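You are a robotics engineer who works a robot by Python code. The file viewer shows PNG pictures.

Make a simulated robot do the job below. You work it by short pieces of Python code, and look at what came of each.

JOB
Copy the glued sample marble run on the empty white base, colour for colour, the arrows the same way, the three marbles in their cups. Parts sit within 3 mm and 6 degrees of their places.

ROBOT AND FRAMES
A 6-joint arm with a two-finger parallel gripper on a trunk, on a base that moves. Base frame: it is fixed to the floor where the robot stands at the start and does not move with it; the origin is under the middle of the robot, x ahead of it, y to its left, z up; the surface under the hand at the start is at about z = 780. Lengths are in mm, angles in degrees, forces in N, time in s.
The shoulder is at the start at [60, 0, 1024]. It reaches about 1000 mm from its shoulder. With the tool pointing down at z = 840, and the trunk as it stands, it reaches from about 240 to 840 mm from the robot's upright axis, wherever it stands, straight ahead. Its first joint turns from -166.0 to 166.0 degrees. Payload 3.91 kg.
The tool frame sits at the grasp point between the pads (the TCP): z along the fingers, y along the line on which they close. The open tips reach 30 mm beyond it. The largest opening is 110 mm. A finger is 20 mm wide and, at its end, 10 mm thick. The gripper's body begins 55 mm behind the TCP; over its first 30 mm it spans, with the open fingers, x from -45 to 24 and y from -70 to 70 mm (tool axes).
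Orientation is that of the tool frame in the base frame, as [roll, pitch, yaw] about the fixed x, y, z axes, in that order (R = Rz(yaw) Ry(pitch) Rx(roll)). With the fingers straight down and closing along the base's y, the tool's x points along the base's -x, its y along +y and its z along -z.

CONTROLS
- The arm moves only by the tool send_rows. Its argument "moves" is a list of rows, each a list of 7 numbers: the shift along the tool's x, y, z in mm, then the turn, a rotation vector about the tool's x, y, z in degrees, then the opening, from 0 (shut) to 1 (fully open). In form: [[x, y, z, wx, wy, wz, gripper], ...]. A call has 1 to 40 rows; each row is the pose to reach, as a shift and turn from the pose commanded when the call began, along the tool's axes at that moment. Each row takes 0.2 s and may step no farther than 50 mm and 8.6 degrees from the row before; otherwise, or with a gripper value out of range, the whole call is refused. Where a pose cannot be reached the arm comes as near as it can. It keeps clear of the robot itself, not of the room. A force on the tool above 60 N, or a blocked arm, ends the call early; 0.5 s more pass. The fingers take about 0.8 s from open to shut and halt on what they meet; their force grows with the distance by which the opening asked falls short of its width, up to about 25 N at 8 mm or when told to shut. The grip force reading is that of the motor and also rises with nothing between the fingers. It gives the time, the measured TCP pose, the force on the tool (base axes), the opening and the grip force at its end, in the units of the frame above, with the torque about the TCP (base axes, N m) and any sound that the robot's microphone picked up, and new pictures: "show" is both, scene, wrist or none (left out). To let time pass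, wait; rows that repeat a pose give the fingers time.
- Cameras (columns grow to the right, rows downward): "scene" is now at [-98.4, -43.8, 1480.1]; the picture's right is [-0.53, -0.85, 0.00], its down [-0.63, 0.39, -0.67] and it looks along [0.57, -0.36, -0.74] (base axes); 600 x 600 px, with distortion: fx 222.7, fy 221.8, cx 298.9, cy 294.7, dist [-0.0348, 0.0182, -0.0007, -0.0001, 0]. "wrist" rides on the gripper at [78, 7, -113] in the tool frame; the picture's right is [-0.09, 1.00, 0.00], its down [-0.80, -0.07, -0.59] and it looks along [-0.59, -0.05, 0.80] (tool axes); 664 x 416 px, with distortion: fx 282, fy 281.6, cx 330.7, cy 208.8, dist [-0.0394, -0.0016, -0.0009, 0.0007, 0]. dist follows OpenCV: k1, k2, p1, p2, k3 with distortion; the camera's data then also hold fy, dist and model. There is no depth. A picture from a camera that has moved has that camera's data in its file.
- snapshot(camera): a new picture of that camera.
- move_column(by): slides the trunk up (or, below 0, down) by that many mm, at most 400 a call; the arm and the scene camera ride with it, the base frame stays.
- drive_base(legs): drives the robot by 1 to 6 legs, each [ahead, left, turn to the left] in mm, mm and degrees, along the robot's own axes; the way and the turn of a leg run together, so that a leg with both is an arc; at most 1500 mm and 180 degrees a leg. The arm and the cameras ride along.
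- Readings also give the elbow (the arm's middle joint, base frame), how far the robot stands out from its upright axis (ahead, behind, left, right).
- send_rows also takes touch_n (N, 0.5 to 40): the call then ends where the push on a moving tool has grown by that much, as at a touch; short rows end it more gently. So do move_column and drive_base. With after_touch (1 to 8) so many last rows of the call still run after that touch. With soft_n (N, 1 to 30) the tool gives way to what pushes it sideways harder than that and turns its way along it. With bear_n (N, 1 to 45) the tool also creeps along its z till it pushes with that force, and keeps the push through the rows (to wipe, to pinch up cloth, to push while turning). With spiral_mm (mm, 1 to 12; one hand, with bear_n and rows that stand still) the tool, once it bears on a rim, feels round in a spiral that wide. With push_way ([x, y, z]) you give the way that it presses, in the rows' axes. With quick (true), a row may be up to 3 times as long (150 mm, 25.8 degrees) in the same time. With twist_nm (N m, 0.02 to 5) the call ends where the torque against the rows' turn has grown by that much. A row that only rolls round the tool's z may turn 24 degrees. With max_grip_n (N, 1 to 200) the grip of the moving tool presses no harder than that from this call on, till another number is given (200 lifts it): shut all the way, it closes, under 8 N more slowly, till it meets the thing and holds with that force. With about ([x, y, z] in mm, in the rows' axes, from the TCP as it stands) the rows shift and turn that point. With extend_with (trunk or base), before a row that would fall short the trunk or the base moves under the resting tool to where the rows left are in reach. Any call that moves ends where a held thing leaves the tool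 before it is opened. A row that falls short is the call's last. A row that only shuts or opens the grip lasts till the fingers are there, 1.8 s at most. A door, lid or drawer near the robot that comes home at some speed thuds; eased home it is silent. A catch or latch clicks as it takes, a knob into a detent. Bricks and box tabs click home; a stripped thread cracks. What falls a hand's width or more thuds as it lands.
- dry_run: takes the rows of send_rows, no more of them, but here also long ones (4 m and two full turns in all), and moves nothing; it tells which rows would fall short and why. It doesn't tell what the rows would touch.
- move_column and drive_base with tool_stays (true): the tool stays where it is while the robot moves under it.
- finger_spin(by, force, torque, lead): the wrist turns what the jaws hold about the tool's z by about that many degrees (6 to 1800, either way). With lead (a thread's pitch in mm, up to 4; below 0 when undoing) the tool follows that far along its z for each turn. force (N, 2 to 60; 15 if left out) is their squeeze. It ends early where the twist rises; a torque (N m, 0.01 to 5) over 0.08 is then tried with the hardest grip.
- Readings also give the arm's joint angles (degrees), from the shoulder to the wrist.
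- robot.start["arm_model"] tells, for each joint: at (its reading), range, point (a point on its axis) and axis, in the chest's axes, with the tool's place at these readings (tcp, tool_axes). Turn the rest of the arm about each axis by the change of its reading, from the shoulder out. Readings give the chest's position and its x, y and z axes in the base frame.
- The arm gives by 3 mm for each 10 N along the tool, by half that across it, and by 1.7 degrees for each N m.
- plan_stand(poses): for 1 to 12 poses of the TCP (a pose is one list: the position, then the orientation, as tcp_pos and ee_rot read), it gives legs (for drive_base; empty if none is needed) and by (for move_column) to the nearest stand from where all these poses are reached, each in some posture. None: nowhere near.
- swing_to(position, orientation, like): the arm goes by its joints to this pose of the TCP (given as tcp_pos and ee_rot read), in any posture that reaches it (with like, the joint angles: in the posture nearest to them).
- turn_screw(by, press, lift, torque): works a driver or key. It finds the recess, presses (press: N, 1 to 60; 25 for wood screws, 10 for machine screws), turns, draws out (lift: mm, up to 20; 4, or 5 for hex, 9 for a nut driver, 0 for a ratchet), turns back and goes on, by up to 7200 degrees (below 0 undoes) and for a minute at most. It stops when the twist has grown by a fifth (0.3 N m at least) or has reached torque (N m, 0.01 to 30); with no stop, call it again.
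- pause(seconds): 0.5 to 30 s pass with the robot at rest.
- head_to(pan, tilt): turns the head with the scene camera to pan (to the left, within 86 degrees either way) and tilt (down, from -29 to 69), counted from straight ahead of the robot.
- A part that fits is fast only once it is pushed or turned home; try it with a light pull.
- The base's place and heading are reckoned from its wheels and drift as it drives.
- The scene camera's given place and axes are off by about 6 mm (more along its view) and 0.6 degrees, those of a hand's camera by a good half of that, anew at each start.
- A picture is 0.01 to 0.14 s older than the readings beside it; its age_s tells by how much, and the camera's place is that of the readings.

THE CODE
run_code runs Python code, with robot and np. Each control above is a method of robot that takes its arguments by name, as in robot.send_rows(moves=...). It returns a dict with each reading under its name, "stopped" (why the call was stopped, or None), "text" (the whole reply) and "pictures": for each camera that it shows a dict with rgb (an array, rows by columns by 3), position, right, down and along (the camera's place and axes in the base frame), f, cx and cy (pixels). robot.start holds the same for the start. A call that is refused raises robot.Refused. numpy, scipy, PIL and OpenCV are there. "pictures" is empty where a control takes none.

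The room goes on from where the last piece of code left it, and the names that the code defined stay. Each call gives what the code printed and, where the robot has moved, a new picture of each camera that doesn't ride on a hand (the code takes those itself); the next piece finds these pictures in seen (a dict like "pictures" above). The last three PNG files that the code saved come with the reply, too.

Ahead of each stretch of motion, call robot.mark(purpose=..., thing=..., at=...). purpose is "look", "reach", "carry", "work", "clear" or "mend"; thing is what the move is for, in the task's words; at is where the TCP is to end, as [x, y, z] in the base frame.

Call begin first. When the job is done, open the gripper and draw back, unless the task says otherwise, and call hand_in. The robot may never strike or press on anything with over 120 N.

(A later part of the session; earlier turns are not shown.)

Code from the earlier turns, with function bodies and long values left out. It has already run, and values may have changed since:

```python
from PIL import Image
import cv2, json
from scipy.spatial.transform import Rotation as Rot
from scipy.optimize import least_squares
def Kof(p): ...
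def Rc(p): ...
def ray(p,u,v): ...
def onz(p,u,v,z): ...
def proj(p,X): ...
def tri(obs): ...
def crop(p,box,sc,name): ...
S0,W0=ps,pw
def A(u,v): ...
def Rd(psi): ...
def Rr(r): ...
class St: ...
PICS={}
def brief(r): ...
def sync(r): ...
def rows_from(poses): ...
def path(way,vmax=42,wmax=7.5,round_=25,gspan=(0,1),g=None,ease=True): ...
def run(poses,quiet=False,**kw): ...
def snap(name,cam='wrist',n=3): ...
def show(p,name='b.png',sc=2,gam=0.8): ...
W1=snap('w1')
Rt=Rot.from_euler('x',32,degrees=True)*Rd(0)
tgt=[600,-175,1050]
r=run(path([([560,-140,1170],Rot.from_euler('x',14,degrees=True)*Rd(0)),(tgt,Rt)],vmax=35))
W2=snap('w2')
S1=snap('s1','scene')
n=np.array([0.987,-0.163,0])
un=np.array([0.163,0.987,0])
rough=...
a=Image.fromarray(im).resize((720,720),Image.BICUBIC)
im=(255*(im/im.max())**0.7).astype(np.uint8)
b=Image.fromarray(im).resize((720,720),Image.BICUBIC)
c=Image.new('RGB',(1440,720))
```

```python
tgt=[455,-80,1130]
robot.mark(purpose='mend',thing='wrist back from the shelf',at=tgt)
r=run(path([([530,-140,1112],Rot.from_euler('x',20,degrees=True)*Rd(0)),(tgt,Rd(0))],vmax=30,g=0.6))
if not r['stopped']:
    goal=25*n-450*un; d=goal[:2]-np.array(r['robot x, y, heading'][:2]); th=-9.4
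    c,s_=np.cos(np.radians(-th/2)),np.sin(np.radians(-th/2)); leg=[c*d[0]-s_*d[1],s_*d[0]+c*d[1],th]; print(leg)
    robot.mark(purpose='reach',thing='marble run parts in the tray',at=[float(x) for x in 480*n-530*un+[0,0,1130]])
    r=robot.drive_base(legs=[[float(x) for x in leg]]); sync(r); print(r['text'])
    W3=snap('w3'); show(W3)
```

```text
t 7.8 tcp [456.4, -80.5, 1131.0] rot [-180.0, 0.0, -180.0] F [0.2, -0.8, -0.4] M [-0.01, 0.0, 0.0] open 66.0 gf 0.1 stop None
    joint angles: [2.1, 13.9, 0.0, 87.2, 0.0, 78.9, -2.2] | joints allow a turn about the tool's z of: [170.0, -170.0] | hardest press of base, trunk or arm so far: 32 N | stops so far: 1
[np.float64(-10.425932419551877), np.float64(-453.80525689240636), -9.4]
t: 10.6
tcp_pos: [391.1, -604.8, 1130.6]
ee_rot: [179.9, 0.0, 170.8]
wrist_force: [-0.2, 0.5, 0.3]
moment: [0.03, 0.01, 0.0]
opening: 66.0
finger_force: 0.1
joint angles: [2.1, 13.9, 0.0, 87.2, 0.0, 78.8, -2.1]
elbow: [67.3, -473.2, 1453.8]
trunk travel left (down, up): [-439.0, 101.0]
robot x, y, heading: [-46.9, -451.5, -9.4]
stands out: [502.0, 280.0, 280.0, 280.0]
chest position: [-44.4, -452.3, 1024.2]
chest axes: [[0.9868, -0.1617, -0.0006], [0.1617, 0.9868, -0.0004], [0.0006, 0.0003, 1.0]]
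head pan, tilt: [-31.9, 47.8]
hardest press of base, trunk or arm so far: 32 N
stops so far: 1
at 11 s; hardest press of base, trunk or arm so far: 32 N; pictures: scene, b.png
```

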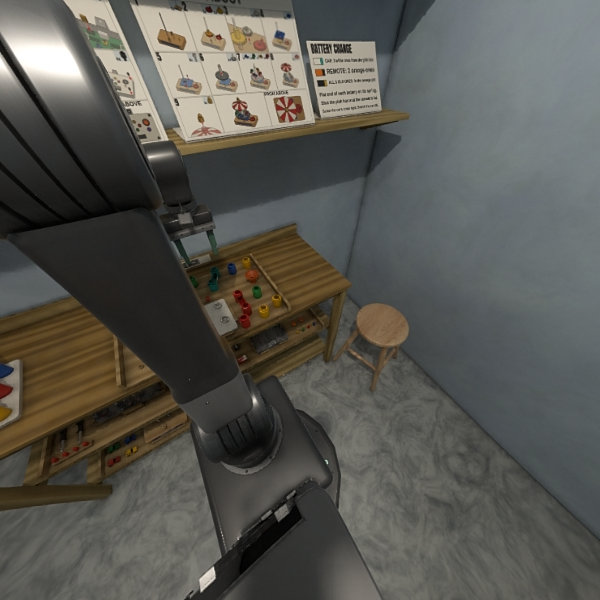

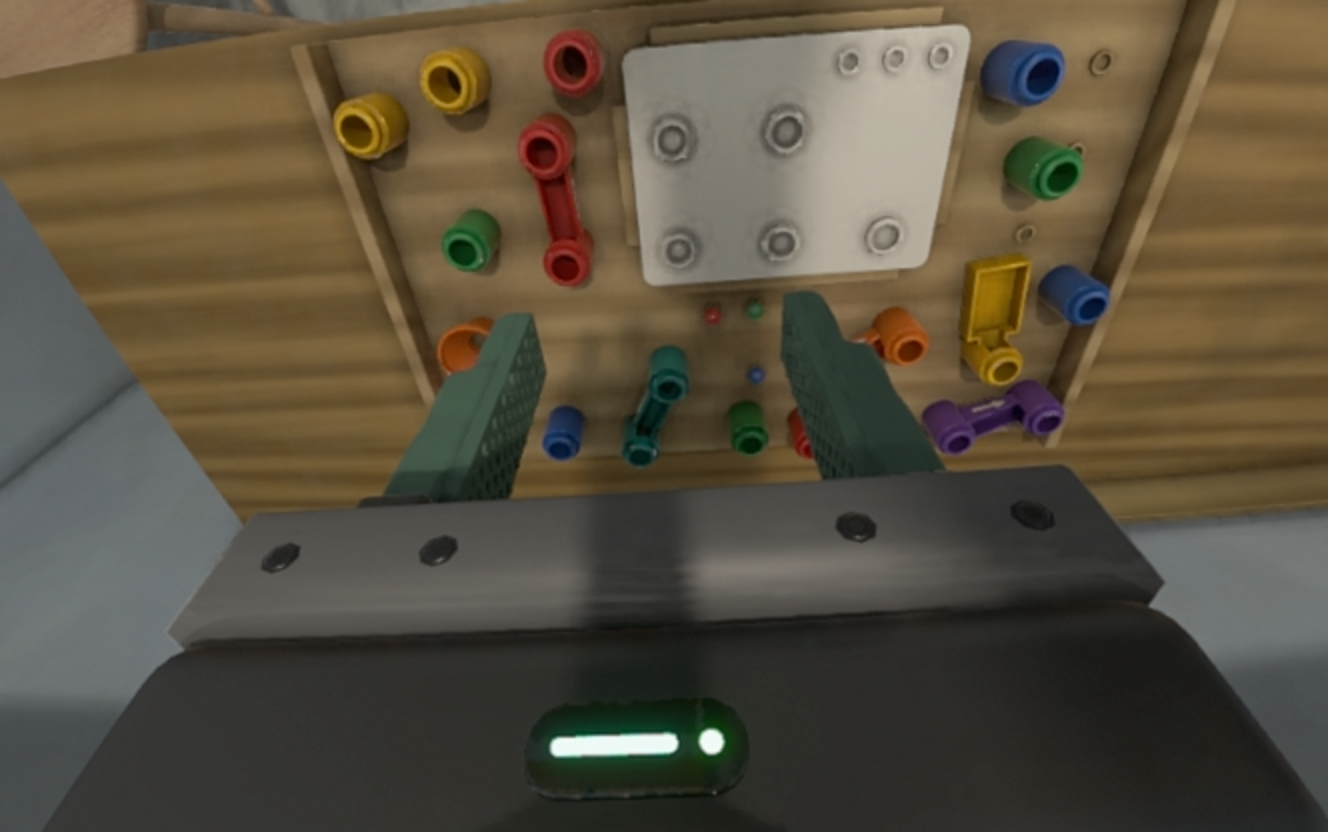

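```python
S2=snap('s2','scene')
print('shelf corner',tri([(S1,537.5,106),(S2,409.5,114.5)]))
print('card corner',tri([(S1,456,109.5),(S2,321,118)]))
X,_=tri([(S1,537.5,106),(S2,409.5,114.5)]); print(X@n,X@un)
X,_=tri([(S1,456,109.5),(S2,321,118)]); print(X@n,X@un)
def cropg(p,box,sc,name=None,gam=0.75):
    im=Image.fromarray((255*(p['rgb']/255.)**gam).astype(np.uint8)).crop(box); im=im.resize((int(im.width*sc),int(im.height*sc)),Image.BICUBIC)
    if name: im.save(name)
    return im
cropg(W3,(150,0,370,160),6.5,'a.png'); cropg(W3,(370,0,590,240),5,'b.png'); cropg(W2,(0,70,190,260),6,'c.png')
```

```text
shelf corner (array([  418.7, -1582.6,  1314. ]), [array([-0.2,  0.5]), array([ 0.1, -0.5])])
card corner (array([  543.7, -1192.9,  1325.9]), [array([-0. ,  0.2]), array([-0. , -0.2])])
671.1909604743782 -1493.8317366143092
731.106604706866 -1088.8067289872506
at 11 s; hardest press of base, trunk or arm so far: 32 N; pictures: a.png, b.png, c.png
```

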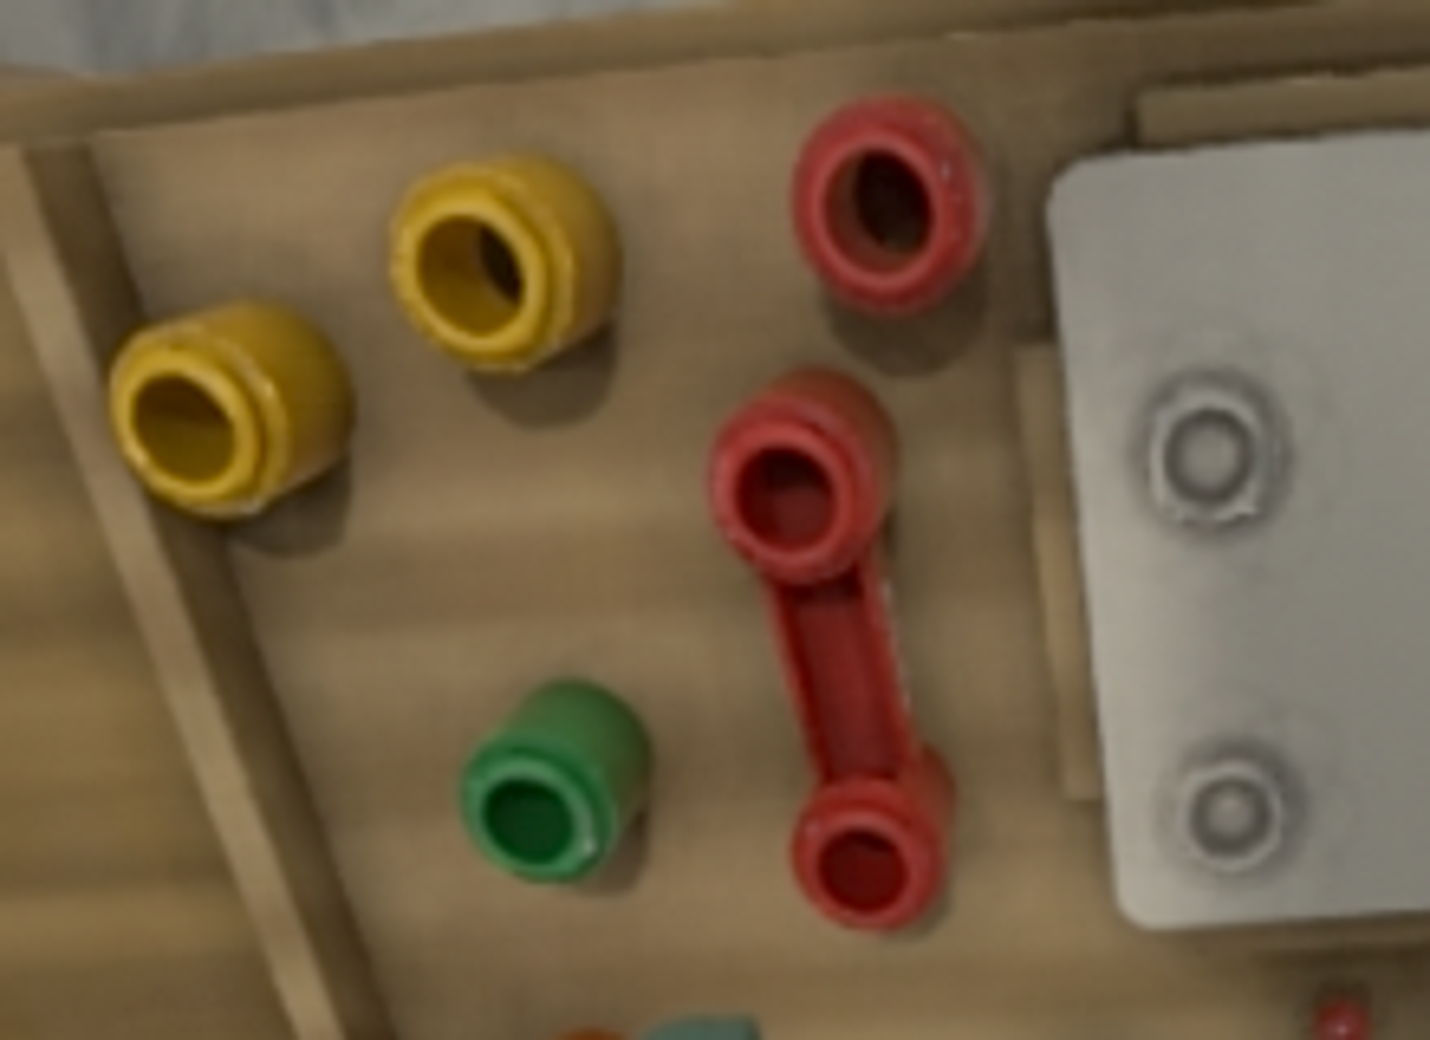

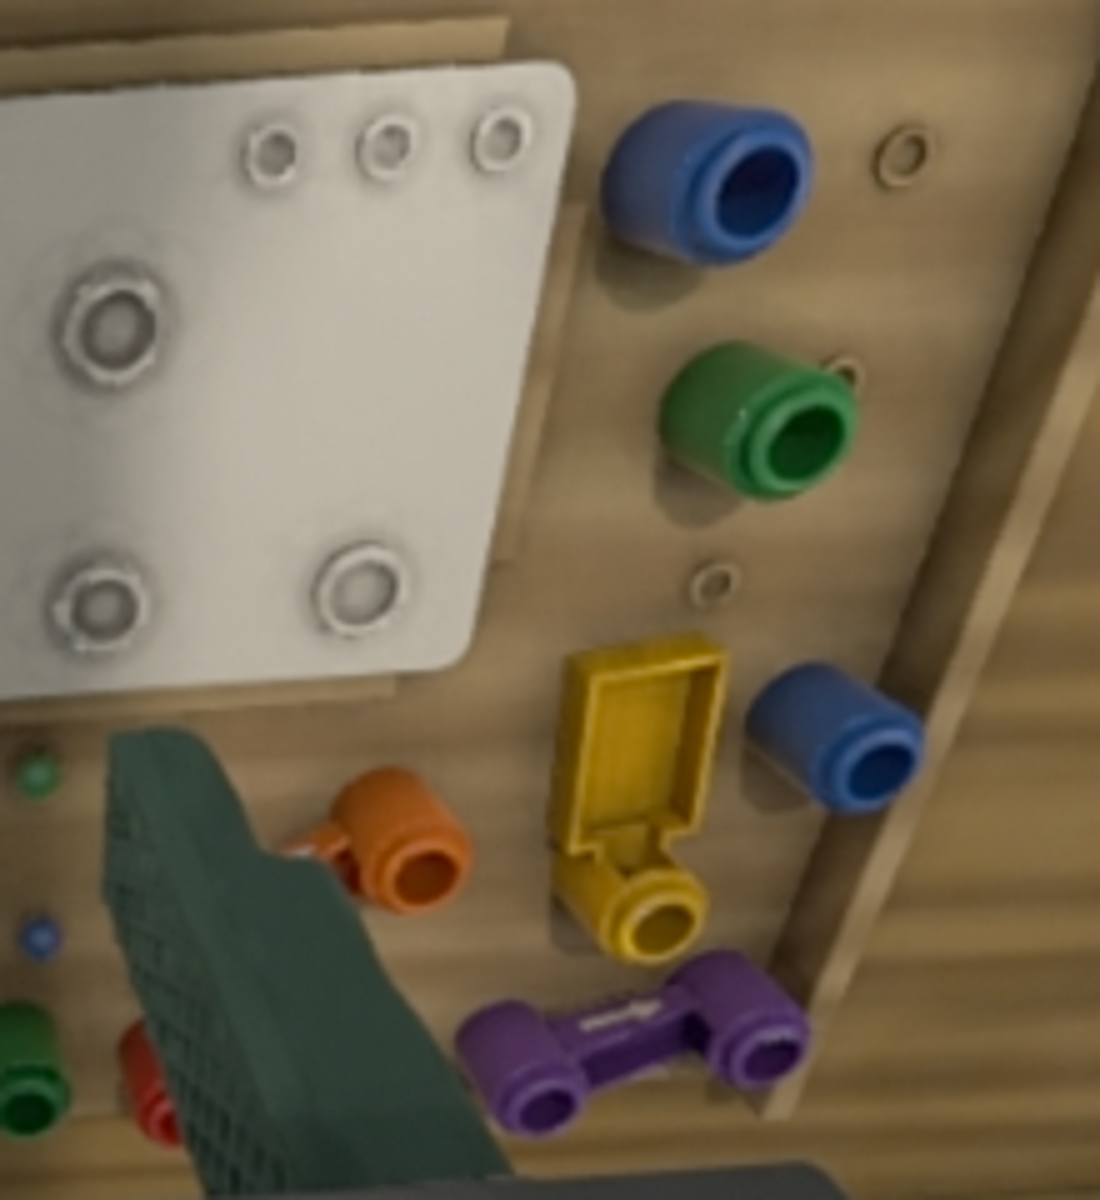

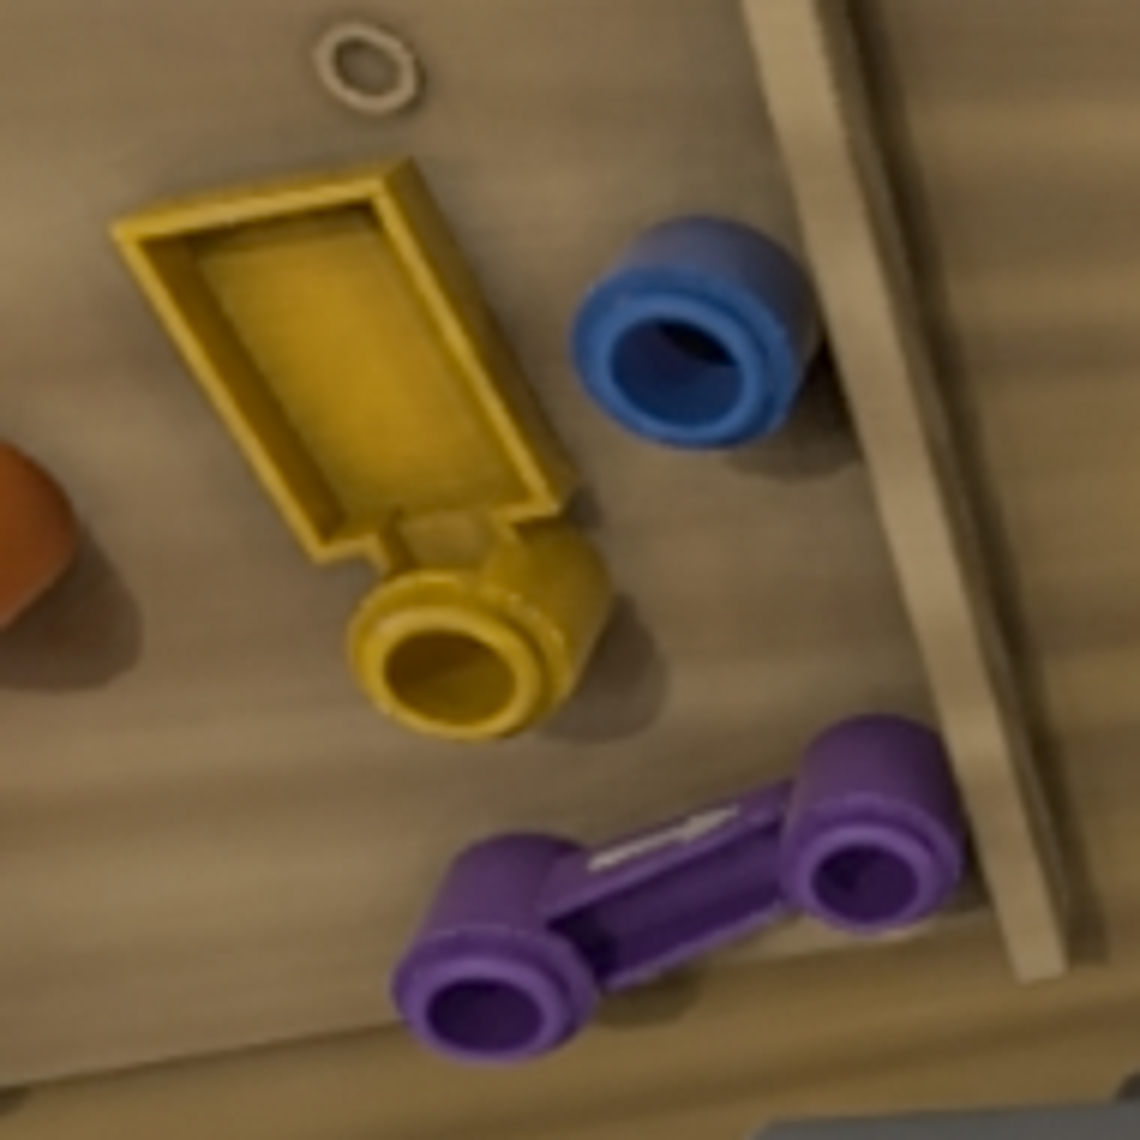

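```python
from scipy.ndimage import map_coordinates, gaussian_filter1d
# nominal hand-eye from the pictures' data
def nominal(p):
    Rt=p['R'].as_matrix(); return Rt.T@(np.array(p['position'])-p['tcp']), Rot.from_matrix(Rt.T@Rc(p))
for k in ('w0','w1','w2','w3'):
    t,Rq=nominal(PICS[k]); print(k,t,np.round(Rq.as_rotvec(degrees=True)*100))
def gray(p):
    if 'gray' not in p: p['gray']=p['rgb'].astype(float).sum(2)/3
    return p['gray']
def samp(p,X,img=None):
    uv=proj(p,X.reshape(-1,3)); img=gray(p) if img is None else img
    return map_coordinates(img,[uv[:,1],uv[:,0]],order=3,mode='nearest').reshape(X.shape[:-1])
def rim_pts(p,C,r,w=3.0,N=48,sign=1,img=None,ridge=False):
    th=np.arange(N)*2*np.pi/N; rr=np.arange(r-w,r+w+.01,0.1)
    X=np.zeros((N,len(rr),3)); X[...,0]=C[0]+np.outer(np.cos(th),rr); X[...,1]=C[1]+np.outer(np.sin(th),rr); X[...,2]=C[2]
    I=samp(p,X,img); G=gaussian_filter1d(I,3,axis=1,order=0 if ridge else 1,mode='nearest')*sign
    j=G.argmax(1); ok=(j>2)&(j<len(rr)-3); s=G[np.arange(N),j]
    if not ridge: ok&=s>0.25*np.median(s)
    P=X[np.arange(N),j]; uv=proj(p,P)
    ok&=(uv[:,0]>2)&(uv[:,0]<p['rgb'].shape[1]-3)&(uv[:,1]>2)
    return P[ok],uv[ok]
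def fitc(P,r=None):
    c0=P[:,:2].mean(0)
    if r is None:
        f=least_squares(lambda x:np.hypot(*(P[:,:2]-x[:2]).T)-x[2],[*c0,10],loss='soft_l1',f_scale=0.2); return f.x[:2],f.x[2],np.std(f.fun)
    f=least_squares(lambda x:np.hypot(*(P[:,:2]-x).T)-r,c0,loss='soft_l1',f_scale=0.2); return f.x,r,np.std(f.fun)
def findrim(p,C,r=10,**kw):
    C=np.array(C,float)
    for w in (4,3,2,2):
        P,uv=rim_pts(p,C,r,w,**kw); c,rr,e=fitc(P); C[:2]=c; r=0.5*(r+rr)
    return C,rr,e,uv
seeds={'w0':dict(blue2=(21,18.5),green1=(72,81),blue1=(144,161),fin=(118.5,193),purB=(124.5,229.5),orA=(55,173.5),red1=(45,222.5),Sred=(411.5,126),Spur=(488.5,104.5),Steal=(414,231)),
'w1':dict(green1=(122.5,35.5),blue1=(177.5,108.5),fin=(154,138),purB=(156,176.5),purA=(194,170.5),orA=(100.5,120.5),orB=(71,140.5),red1=(85.5,168),green2=(53.5,162),Sred=(401.5,53),Spur=(460.5,43.5),Steal=(402.5,137.5),Sor=(440,101.5)),
'w2':dict(blue1=(113,131.5),fin=(75,182),purB=(80.5,238),purA=(144,216.5),Sred=(437.5,26),Spur=(467,20),Steal=(453,119)),
'w3':dict(yel3=(178,64.5),yel2=(222,42.5),red2=(285.5,32),redN=(271,76.5),redF=(282.5,133),green3=(231,126),tealN=(334,193.5),tealF=(320,227),blue3=(280.5,224.5),green2=(375,222),blue2=(522,37.5),green1=(531.5,88),blue1=(546,153),fin=(502.5,186),purB=(478.5,221),purA=(523.5,211),orA=(455,175))}
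Z0=dict(Sred=963,Spur=925,Steal=1001,Sor=885)
OBS={}
for k,d in seeds.items():
    for nm,uv in d.items():
        C,rr,e,pts=findrim(PICS[k],onz(PICS[k],*uv,Z0.get(nm,832)))
        OBS[k,nm]=pts; print(k,nm,C,round(rr,2),round(e,2),len(pts))
```

```text
w0 [  79.9    7.  -113. ] [-2765. -2997.  9154.]
w1 [  78.3    5.5 -112.4] [-2759. -3006.  9146.]
w2 [  78.9    7.7 -112. ] [-2758. -3005.  9150.]
w3 [  77.8    6.6 -111.5] [-2758. -3032.  9148.]
w0 blue2 [ 400.4 -374.   832. ] 11.53 0.6 48
w0 green1 [ 469.7 -350.5  832. ] 10.51 0.16 48
w0 blue1 [ 584.1 -309.2  832. ] 10.48 0.25 48
w0 fin [ 630.6 -373.7  832. ] 10.57 0.28 48
w0 purB [ 705.9 -408.6  832. ] 10.29 0.35 48
w0 orA [ 589.4 -455.8  832. ] 10.45 0.3 48
w0 red1 [ 678.1 -544.   832. ] 10.41 0.43 48
w0 Sred [515.3  31.3 963. ] 10.34 0.09 48
w0 Spur [515.8 109.8 925. ] 10.16 0.08 48
w0 Steal [ 596.4   30.6 1001. ] 10.17 0.62 48
w1 green1 [ 468.9 -348.6  832. ] 10.45 0.18 48
w1 blue1 [ 582.4 -307.7  832. ] 10.23 0.21 48
w1 fin [ 628.6 -371.9  832. ] 10.43 0.2 48
w1 purB [ 703.3 -406.1  832. ] 10.29 0.42 48
w1 purA [ 698.7 -324.6  832. ] 10.32 0.35 48
w1 orA [ 587.6 -453.3  832. ] 10.49 0.37 48
w1 orB [ 617.4 -529.6  832. ] 10.37 0.3 48
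w1 red1 [ 675.8 -541.2  832. ] 10.29 0.28 48
w1 green2 [ 656.  -599.7  832. ] 10.55 0.36 48
w1 Sred [515.8  30.4 963. ] 10.32 0.07 48
w1 Spur [516.6 108.8 925. ] 10.22 0.09 48
w1 Steal [ 595.9   29.7 1001. ] 10.16 0.56 48
w1 Sor [595.2 107.3 885. ] 10.21 0.14 48
w2 blue1 [ 582.3 -303.4  832. ] 10.6 0.1 48
w2 fin [ 628.8 -367.4  832. ] 10.63 0.09 48
w2 purB [ 703.6 -401.4  832. ] 10.34 0.17 48
w2 purA [ 698.7 -320.   832. ] 10.45 0.18 48
w2 Sred [515.1  30.1 963. ] 10.23 0.13 48
w2 Spur [515.7 107.5 925. ] 10.08 0.28 48
w2 Steal [ 595.3   30.4 1001. ] 10.2 0.23 48
w3 yel3 [ 328.3 -800.8  832. ] 10.62 0.15 48
w3 yel2 [ 318.7 -730.4  832. ] 10.64 0.14 48
w3 red2 [ 329.2 -649.2  832. ] 10.64 0.1 48
w3 redN [ 373.5 -685.2  832. ] 10.6 0.13 48
w3 redF [ 454.1 -697.4  832. ] 10.52 0.14 48
w3 green3 [ 423.2 -767.9  832. ] 10.43 0.16 48
w3 tealN [ 582.4 -647.7  832. ] 10.31 0.29 48
w3 tealF [ 649.9 -693.2  832. ] 10.43 0.56 48
w3 blue3 [ 623.1 -764.8  832. ] 10.67 0.44 48
w3 green2 [ 661.5 -588.2  832. ] 10.29 0.53 48
w3 blue2 [ 406.5 -358.4  832. ] 10.48 0.16 48
w3 green1 [ 475.2 -337.2  832. ] 10.43 0.2 48
w3 blue1 [ 588.7 -297.2  832. ] 10.24 0.36 48
w3 fin [ 634.5 -361.7  832. ] 10.28 0.29 48
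w3 purB [ 709.  -396.4  832. ] 10.26 0.22 48
w3 purA [ 704.8 -315.   832. ] 10.17 0.5 48
w3 orA [ 593.2 -442.7  832. ] 10.52 0.31 48
at 11 s; hardest press of base, trunk or arm so far: 32 N; pictures: none, as the robot has not moved
```

```python
print(robot.snapshot(camera='wrist')['text'])
HE=np.zeros(6)
def corr(p,he=None,base=None):
    he=HE if he is None else he
    R=Rc(p); pos=np.array(p['position'],float)+R@he[:3]; R=R@Rot.from_rotvec(he[3:],degrees=True).as_matrix()
    if base is not None:
        Q=Rot.from_euler('z',base[2],degrees=True).as_matrix(); c=np.array([500,-400,0.])
        pos=Q@(pos-c)+c+[base[0],base[1],0]; R=Q@R
    q=dict(p); q.update(position=pos,right=R[:,0],down=R[:,1],along=R[:,2]); return q
def norm_pts(p,uv): 
    q=cv2.undistortPointsIter(np.array(uv,float).reshape(-1,1,2),Kof(p),np.array(p['dist'],float),None,None,(3,50,1e-9))[:,0]
    return np.c_[q,np.ones(len(q))]
def back(pos,R,q,z):
    d=q@R.T; t=(z-pos[2])/d[:,2]; return pos+d*t[:,None],t
NP={k:norm_pts(PICS[k[0]],v)[::2] for k,v in OBS.items() if k not in [('w0','blue2'),('w0','Steal'),('w1','Steal')]}
names=sorted({k[1] for k in NP}); pics=['w0','w1','w2','w3']
def unpack(x):
    return x[:6],x[6:9],x[9],x[10],x[11],x[12],x[13],x[14:14+2*len(names)].reshape(-1,2),x[14+2*len(names):].reshape(-1,6)
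LV=dict(Sor=2,Spur=3,Sred=4,Steal=5)
def res(x):
    he,b,rin,zt,zs,lv,pitch,XY,dp=unpack(x); out=[he[:3]/2.5,he[3:]/0.3,b/[20,20,1],(dp/[.4,.4,.4,.05,.05,.05]).ravel()]
    cams={}
    for i,k in enumerate(pics):
        q=corr(PICS[k],he+dp[i],b if k!='w3' else None); cams[k]=(q['position'],np.array([q['right'],q['down'],q['along']]).T)
    for (k,nm),q in NP.items():
        z=zs+lv*LV[nm] if nm in LV else zt
        P,t=back(*cams[k],q,z); out.append((np.hypot(*(P[:,:2]-XY[names.index(nm)]).T)-rin)/t*282/0.5)
    g=lambda a:XY[names.index(a)]
    out.append([(np.linalg.norm(g(a)-g(b_))-pitch)/0.2 for a,b_ in [('purA','purB'),('orA','orB'),('redN','redF'),('tealN','tealF'),('Sred','Spur'),('Sred','Steal'),('Spur','Sor'),('Sor','Steal')]])
    return np.concatenate(out)
XY0=[]
for nm in names:
    k=[k for k in NP if k[1]==nm][-1]; XY0.append(onz(PICS[k[0]],*OBS[k].mean(0),Z0.get(nm,832))[:2])
f=least_squares(res,np.r_[np.zeros(9),10.4,835,805,40,80,np.ravel(XY0),np.zeros(24)],loss='soft_l1')
he,b,rin,zt,zs,lv,pitch,XY,dp=unpack(f.x)
sd=np.sqrt(np.diag(np.linalg.inv(f.jac.T@f.jac)))
print('he',np.round(he,2).tolist(),'base',b,'rin %.2f zt %.1f zs %.1f lv %.2f pitch %.2f'%(rin,zt,zs,lv,pitch),np.round(sd[:14],2).tolist(),np.std(f.fun))
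for nm,xy in zip(names,XY): print(nm,xy,round(xy@n[:2],1),round(xy@un[:2],1))
```

```text
taken
he [1.59, -0.54, 0.5, -0.24, 0.23, -0.11] base [ 0.8 -2.5 -0.1] rin 10.23 zt 842.1 zs 802.8 lv 39.92 pitch 79.63 [1.5, 2.38, 2.18, 0.08, 0.15, 0.18, 2.48, 2.79, 0.12, 0.05, 1.57, 1.84, 0.27, 0.4] 0.39384896623981025
Sor [598.9 109.1] 573.3 205.3
Spur [519.4 110.4] 494.7 193.6
Sred [518.3  30.8] 506.5 114.8
Steal [598.   29.4] 585.4 126.5
blue1 [ 583.4 -300.8] 624.8 -201.8
blue2 [ 405.4 -361.7] 459.1 -291.0
blue3 [ 618.6 -757.4] 734.0 -646.7
fin [ 628.6 -363.4] 679.7 -256.2
green1 [ 472.5 -340.6] 521.9 -259.2
green2 [ 655.6 -585.2] 742.4 -470.7
green3 [ 423.2 -760.9] 541.8 -682.0
orA [ 588.5 -442.8] 653.0 -341.1
orB [ 617.7 -516.9] 693.9 -409.5
purA [ 697.2 -317.4] 739.9 -199.6
purB [ 701.8 -396.9] 757.4 -277.4
red1 [ 674.8 -528.4] 752.2 -411.5
red2 [ 331.2 -645.5] 432.1 -583.2
redF [ 453.1 -692. ] 560.0 -609.2
redN [ 374.4 -680.4] 480.4 -610.5
tealF [ 644.7 -687.3] 748.3 -573.3
tealN [ 578.4 -643.2] 675.7 -540.5
yel2 [ 321.2 -724.5] 435.1 -662.7
yel3 [ 330.9 -793. ] 455.8 -728.8
at 11 s; hardest press of base, trunk or arm so far: 32 N; pictures: none, as the robot has not moved
```

```python
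HE=he.copy(); BASE0=b.copy()
def cam(k): return corr(PICS[k],None,BASE0 if k in('w0','w1','w2') else None)
def rect(p,c,z,half,pp=5,gam=0.75,hy=None):
    hy=hy or half
    a=np.arange(-half,half,1/pp); bb=np.arange(-hy,hy,1/pp)
    N_,U_=np.meshgrid(-a,-bb,indexing='ij')
    X=np.array([c[0],c[1],z])+N_[...,None]*n+U_[...,None]*un
    uv=proj(p,X.reshape(-1,3)).reshape(*N_.shape,2).astype(np.float32)
    im=cv2.remap(p['rgb'],uv[...,0],uv[...,1],cv2.INTER_CUBIC)
    return (255*(im/255.)**gam).astype(np.uint8)
def circ(C,r,N=90):
    t=np.linspace(0,2*np.pi,N); return np.c_[C[0]+r*np.cos(t),C[1]+r*np.sin(t),np.full(N,C[2])]
def overlay(p,box,sc,curves,name=None,gam=0.75):
    im=np.array(cropg(p,box,sc,gam=gam))
    for X in curves:
        uv=(proj(p,X)+.5-box[:2])*sc-.5
        for q in uv: cv2.circle(im,(int(round(q[0])),int(round(q[1]))),1,(255,255,255) if 1 else 0,-1)
    im=Image.fromarray(im)
    if name: im.save(name)
    return im
POS={nm:xy.copy() for nm,xy in zip(names,XY)}
def tube(xy,zt,R=18,rs=13.5,hs=8,H=40): return [circ([*xy,zt],10.2,30),circ([*xy,zt],rs,40),circ([*xy,zt-hs],R,50),circ([*xy,zt-hs-H],R,50)]
def hcat(ims,name):
    c=Image.new('RGB',(sum(i.width for i in ims),max(i.height for i in ims))); x=0
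    for i in ims: c.paste(i,(x,0)); x+=i.width
    c.save(name)
hcat([overlay(cam('w2'),np.array((85,95,150,155)),10,tube(POS['blue1'],zt)),overlay(cam('w0'),np.array((50,50,120,110)),10,tube(POS['green1'],zt))],'a.png')
studuv=dict(s5=(336,69.5),s4=(392.5,65.5),s3=(339,124.5),s2=(389.5,121.5),s1=(442,118.5),c3=(424,30.5),c2=(447.5,29),c1=(470,28))
for z in (810,815,820):
    P={k:onz(cam('w3'),*uv,z) for k,uv in studuv.items()}
    print(z,np.linalg.norm(P['s1']-P['s3']),np.linalg.norm(P['s5']-P['s3']),np.linalg.norm(P['s4']-P['s2']))
print(tri([(cam('w3'),442,118.5),(cam('w1'),78,61.5),(cam('w0'),26,106.5)]))
print(tri([(cam('w3'),389.5,121.5),(cam('w1'),32,59.5)]))
for k,v in P.items(): print(k,v,round(v@n,1),round(v@un,1))
Image.fromarray(rect(cam('w3'),(440,-530),815,100,hy=130)).save('b.png')
```

```text
810 160.23517404235716 79.72290285622309 80.22404895168873
815 158.37791012565202 78.7988456278725 79.29418300770706
820 156.52064620894686 77.87478839952195 78.36431706372542
(array([ 499.4, -452.2,  811.3]), [array([-0. , -0.6]), array([-0.1, -0.5]), array([0.3, 1.2])])
(array([ 486.3, -532. ,  810.2]), [array([-0.,  0.]), array([-0., -0.])])
s5 [ 391.7 -595.2  820. ] 483.6 -523.6
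s4 [ 405.2 -519.3  820. ] 484.6 -446.5
s3 [ 468.4 -608.8  820. ] 561.5 -524.6
s2 [ 482.4 -533.2  820. ] 563.0 -447.6
s1 [ 496.7 -454.9  820. ] 564.4 -368.0
c3 [ 373.2 -474.6  820. ] 445.7 -407.6
c2 [ 378.4 -444.9  820. ] 446.0 -377.4
c1 [ 383.8 -416.4  820. ] 446.6 -348.4
at 11 s; hardest press of base, trunk or arm so far: 32 N; pictures: a.png, b.png
```

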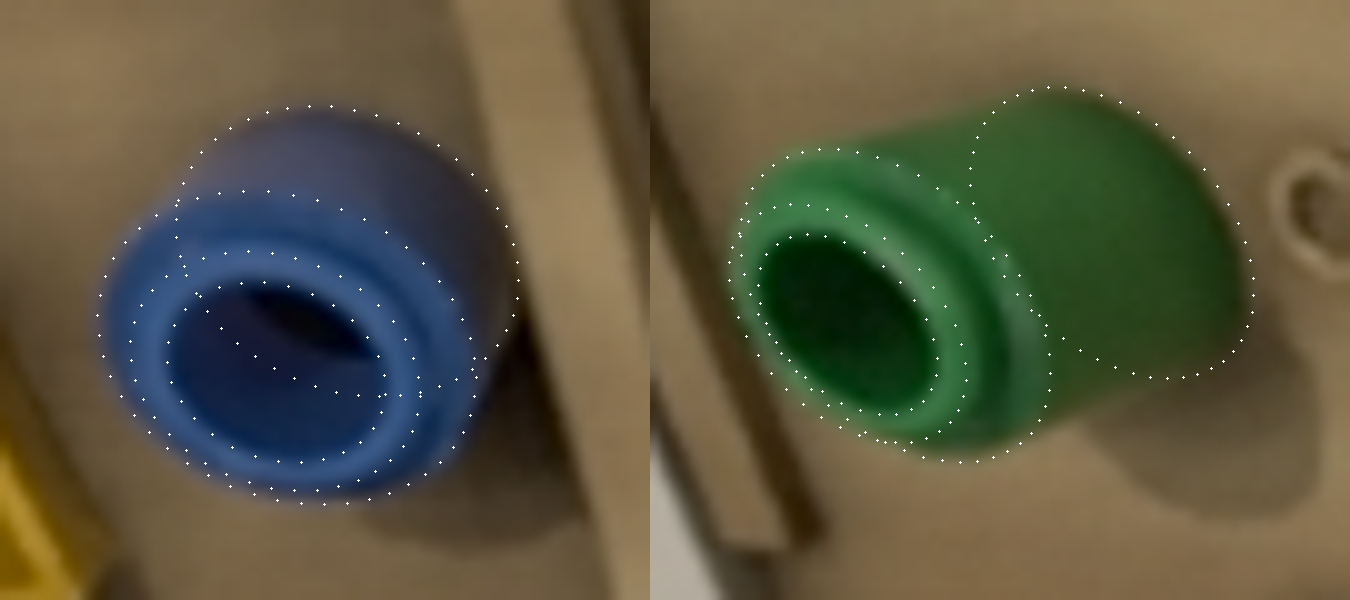

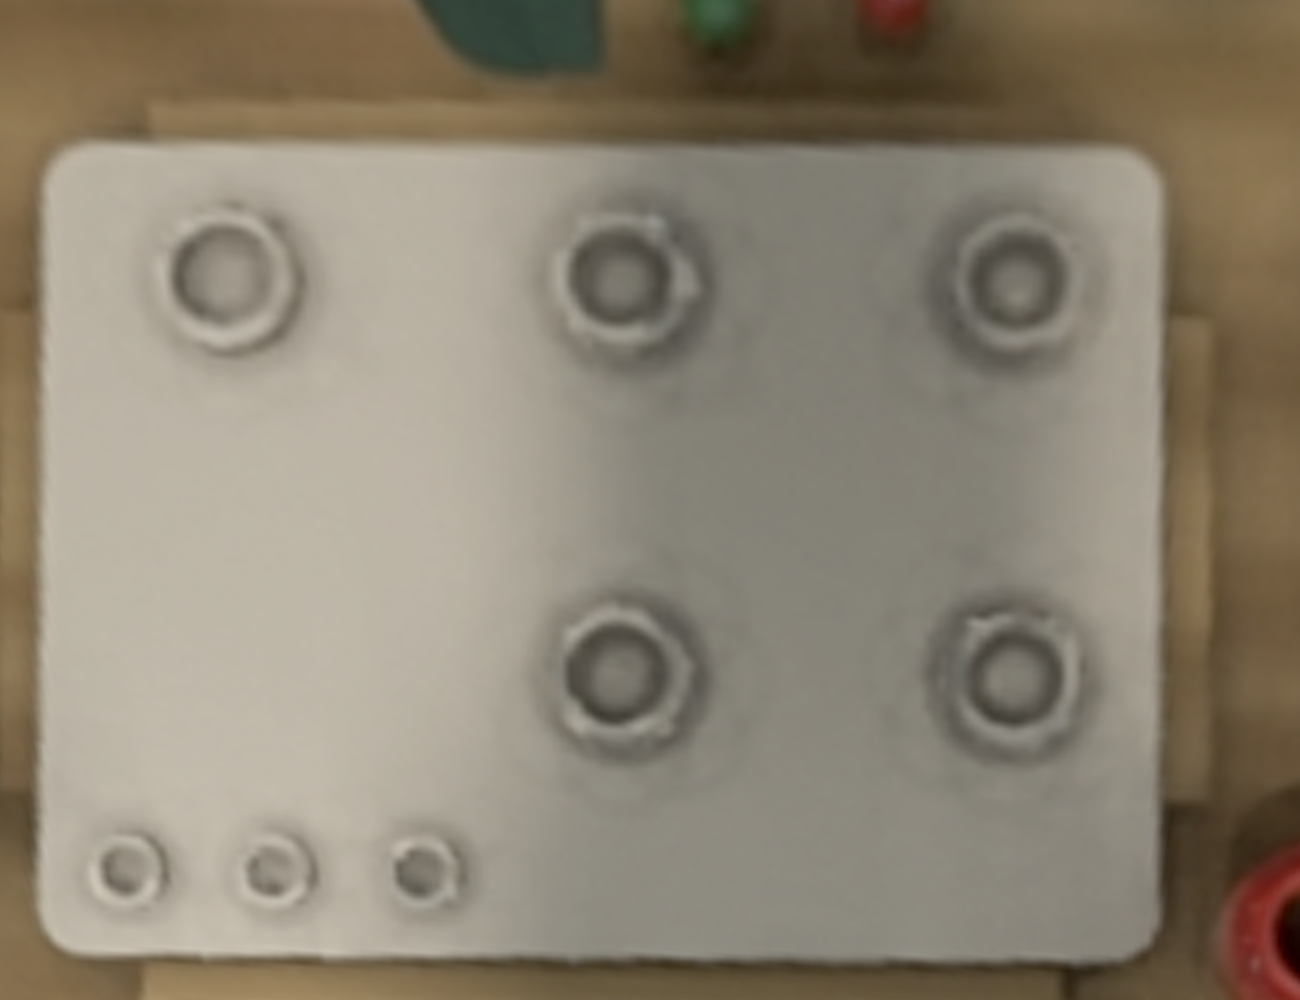

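```python
T0=np.array([78.2,6.8,-112.6]); RC0=Rot.from_rotvec([-27.58,-30.05,91.49],degrees=True)
def toolcam(p,he=None):
    q=dict(p); R=RC0.as_matrix(); q.update(position=T0,right=R[:,0],down=R[:,1],along=R[:,2]); return corr(q,he)
def rectplane(p,y,pp=6):
    xs=np.arange(-25,25,1/pp); zs_=np.arange(-50,45,1/pp)
    Z,Xx=np.meshgrid(zs_,xs,indexing='ij'); X=np.stack([Xx,np.full_like(Xx,y),Z],-1)
    uv=proj(p,X.reshape(-1,3)).reshape(*Z.shape,2).astype(np.float32)
    im=cv2.remap(p['rgb'],uv[...,0],uv[...,1],cv2.INTER_CUBIC); im=(255*np.clip(im/160.,0,1)**0.7).astype(np.uint8)
    for x in(-10,0,10): im[::6,int((x+25)*pp)]=255
    for z in(0,30): im[int((z+50)*pp),::6]=255
    return Image.fromarray(im)
ims=[]
for k,w in(('w0',110),('w3',66)):
    for s_ in(-1,1): ims.append(rectplane(toolcam(PICS[k]),s_*w/2))
hcat(ims,'a.png')
cropg(W3,(170,130,490,260),4.5,'b.png',gam=0.6)
```

```text
at 11 s; hardest press of base, trunk or arm so far: 32 N; pictures: a.png, b.png
```

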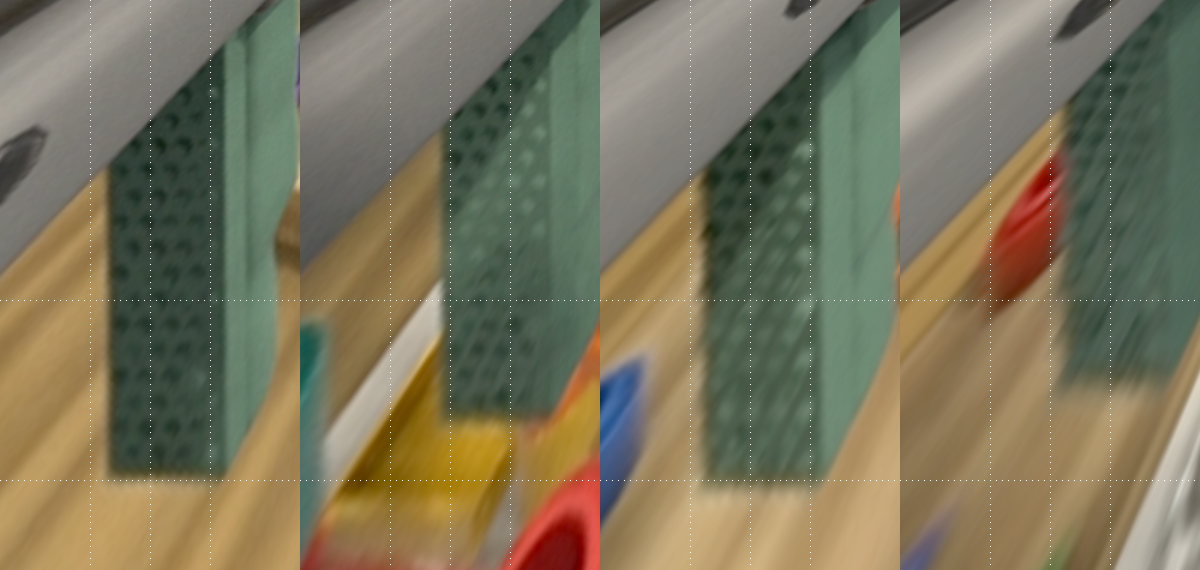

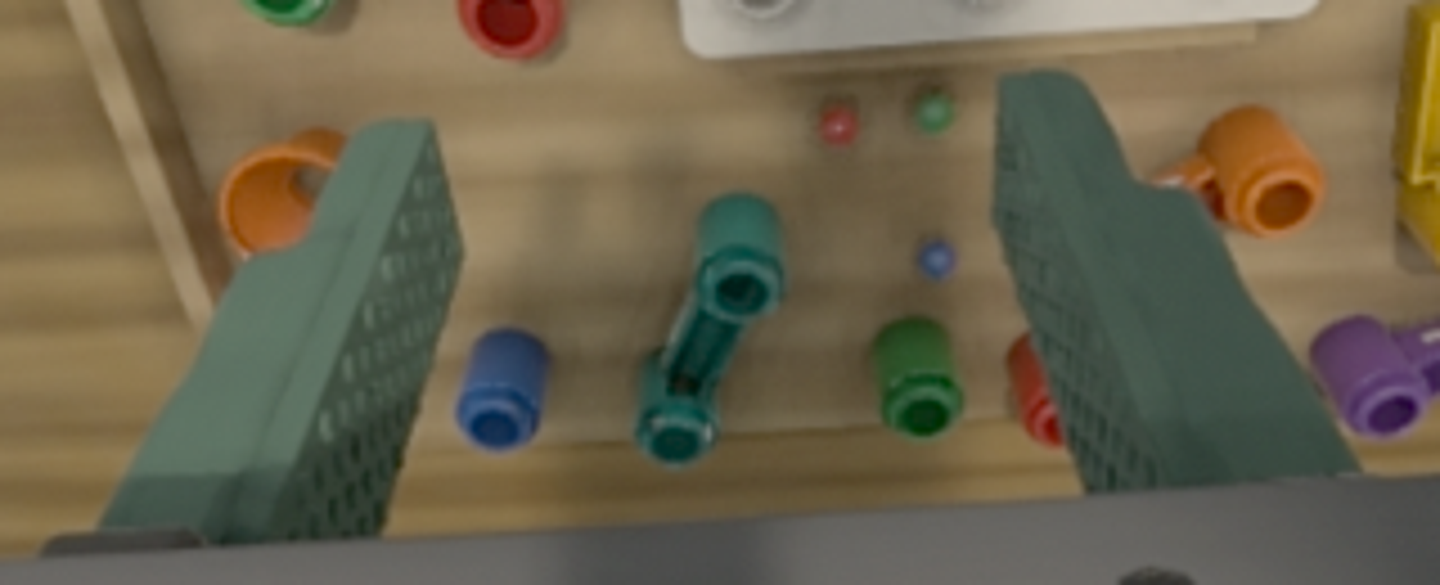

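```python
FING=[]
for k,w,s_,x1,x2,z in [('w0',110,-1,-7.0,12.5,29.3),('w0',110,1,-1.2,16.7,19.7),('w3',66,-1,-7.8,11.8,30.7),('w3',66,1,2.0,20,14.2)]:
    tc=toolcam(PICS[k])
    for sx,x in((-1,x1),(1,x2)): FING.append((w,s_,sx,proj(tc,[x,s_*w/2,z])[0]))
res0=res
def fres(he,e):
    tc=toolcam(W0,he); X=np.array([[sx*e[1],s_*(w/2+e[0]),30+e[2]] for w,s_,sx,uv in FING])
    return np.r_[((proj(tc,X)-np.array([f_[3] for f_ in FING]))/0.5).ravel(),e[0]/1.5,(e[1]-10)/0.3,e[2]/0.7]
f=least_squares(lambda x:np.r_[res0(x[3:]),fres(x[3:9],x[:3])],np.r_[0,10,0,f.x],loss='soft_l1')
he,b,rin,zt,zs,lv,pitch,XY,dp=unpack(f.x[3:])
sd=np.sqrt(np.diag(np.linalg.inv(f.jac.T@f.jac)))
print('e',f.x[:3],'he',np.round(he,2).tolist(),'base',b,'rin %.2f zt %.1f zs %.1f lv %.2f pitch %.2f'%(rin,zt,zs,lv,pitch),np.round(sd[:17],2).tolist())
print(fres(he,f.x[:3]))
HE=he.copy(); BASE0=b.copy(); POS={nm:xy.copy() for nm,xy in zip(names,XY)}
for nm in POS: print(nm,POS[nm],end='; ')
PSI=-9.4
def safe(poses):
    for p,R,g in poses:
        wr=np.array(p)-205*R.apply([0,0,1])
        assert not (wr@n>585 and wr[2]>1215),('shelf',p)
    return poses
tgt=[*POS['blue2'],zt+48]
robot.mark(purpose='reach',thing='blue tube',at=[*POS['blue2'],zt-8])
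r=run(safe(path([([*POS['blue2'],zt+110],Rd(PSI)),(tgt,Rd(PSI))],g=0.55,round_=50)))
W4=snap('w4'); show(W4)
```

```text
e [ 0.9  9.7 -0.1] he [0.17, 1.17, 4.51, -0.24, 0.23, -0.13] base [-0.4 -5.5 -0.1] rin 10.19 zt 841.4 zs 801.7 lv 39.78 pitch 79.33 [0.39, 0.15, 0.7, 0.28, 0.5, 1.37, 0.08, 0.1, 0.11, 1.59, 2.41, 0.12, 0.05, 1.51, 1.77, 0.25, 0.35]
[ 0.3  0.   0.2 -0.2 -0.4  0.3 -0.3 -1.  -0.2  0.2 -0.3 -0.3  0.3 -0.2  0.2  1.8  0.6 -1.1 -0.2]
Sor [600.9 104. ]; Spur [521.7 105.3]; Sred [520.6  26. ]; Steal [599.9  24.7]; blue1 [ 585.4 -304.3]; blue2 [ 408.2 -365. ]; blue3 [ 620.8 -759.1]; fin [ 630.5 -366.6]; green1 [ 475. -344.]; green2 [ 657.5 -587.4]; green3 [ 426.2 -762.6]; orA [ 590.6 -445.7]; orB [ 619.7 -519.5]; purA [ 698.8 -320.7]; purB [ 703.4 -400. ]; red1 [ 676.7 -530.9]; red2 [ 334.4 -647.7]; redF [ 455.9 -694. ]; redN [ 377.5 -682.4]; tealF [ 646.7 -689.2]; tealN [ 580.7 -645.3]; yel2 [ 324.5 -726.4]; yel3 [ 334.2 -794.6]; t 13.8 tcp [410.2, -367.0, 890.2] rot [-179.8, 0.1, 170.6] F [-0.2, 0.1, 0.7] M [-0.02, 0.02, -0.01] open 60.7 gf 0.0 stop None
    joint angles: [-32.0, 35.6, 0.0, 104.5, -0.3, 39.9, 32.2] | joints allow a turn about the tool's z of: [140.0, -200.0] | hardest press of base, trunk or arm so far: 32 N | stops so far: 1
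at 14 s; hardest press of base, trunk or arm so far: 32 N; pictures: scene, b.png
```

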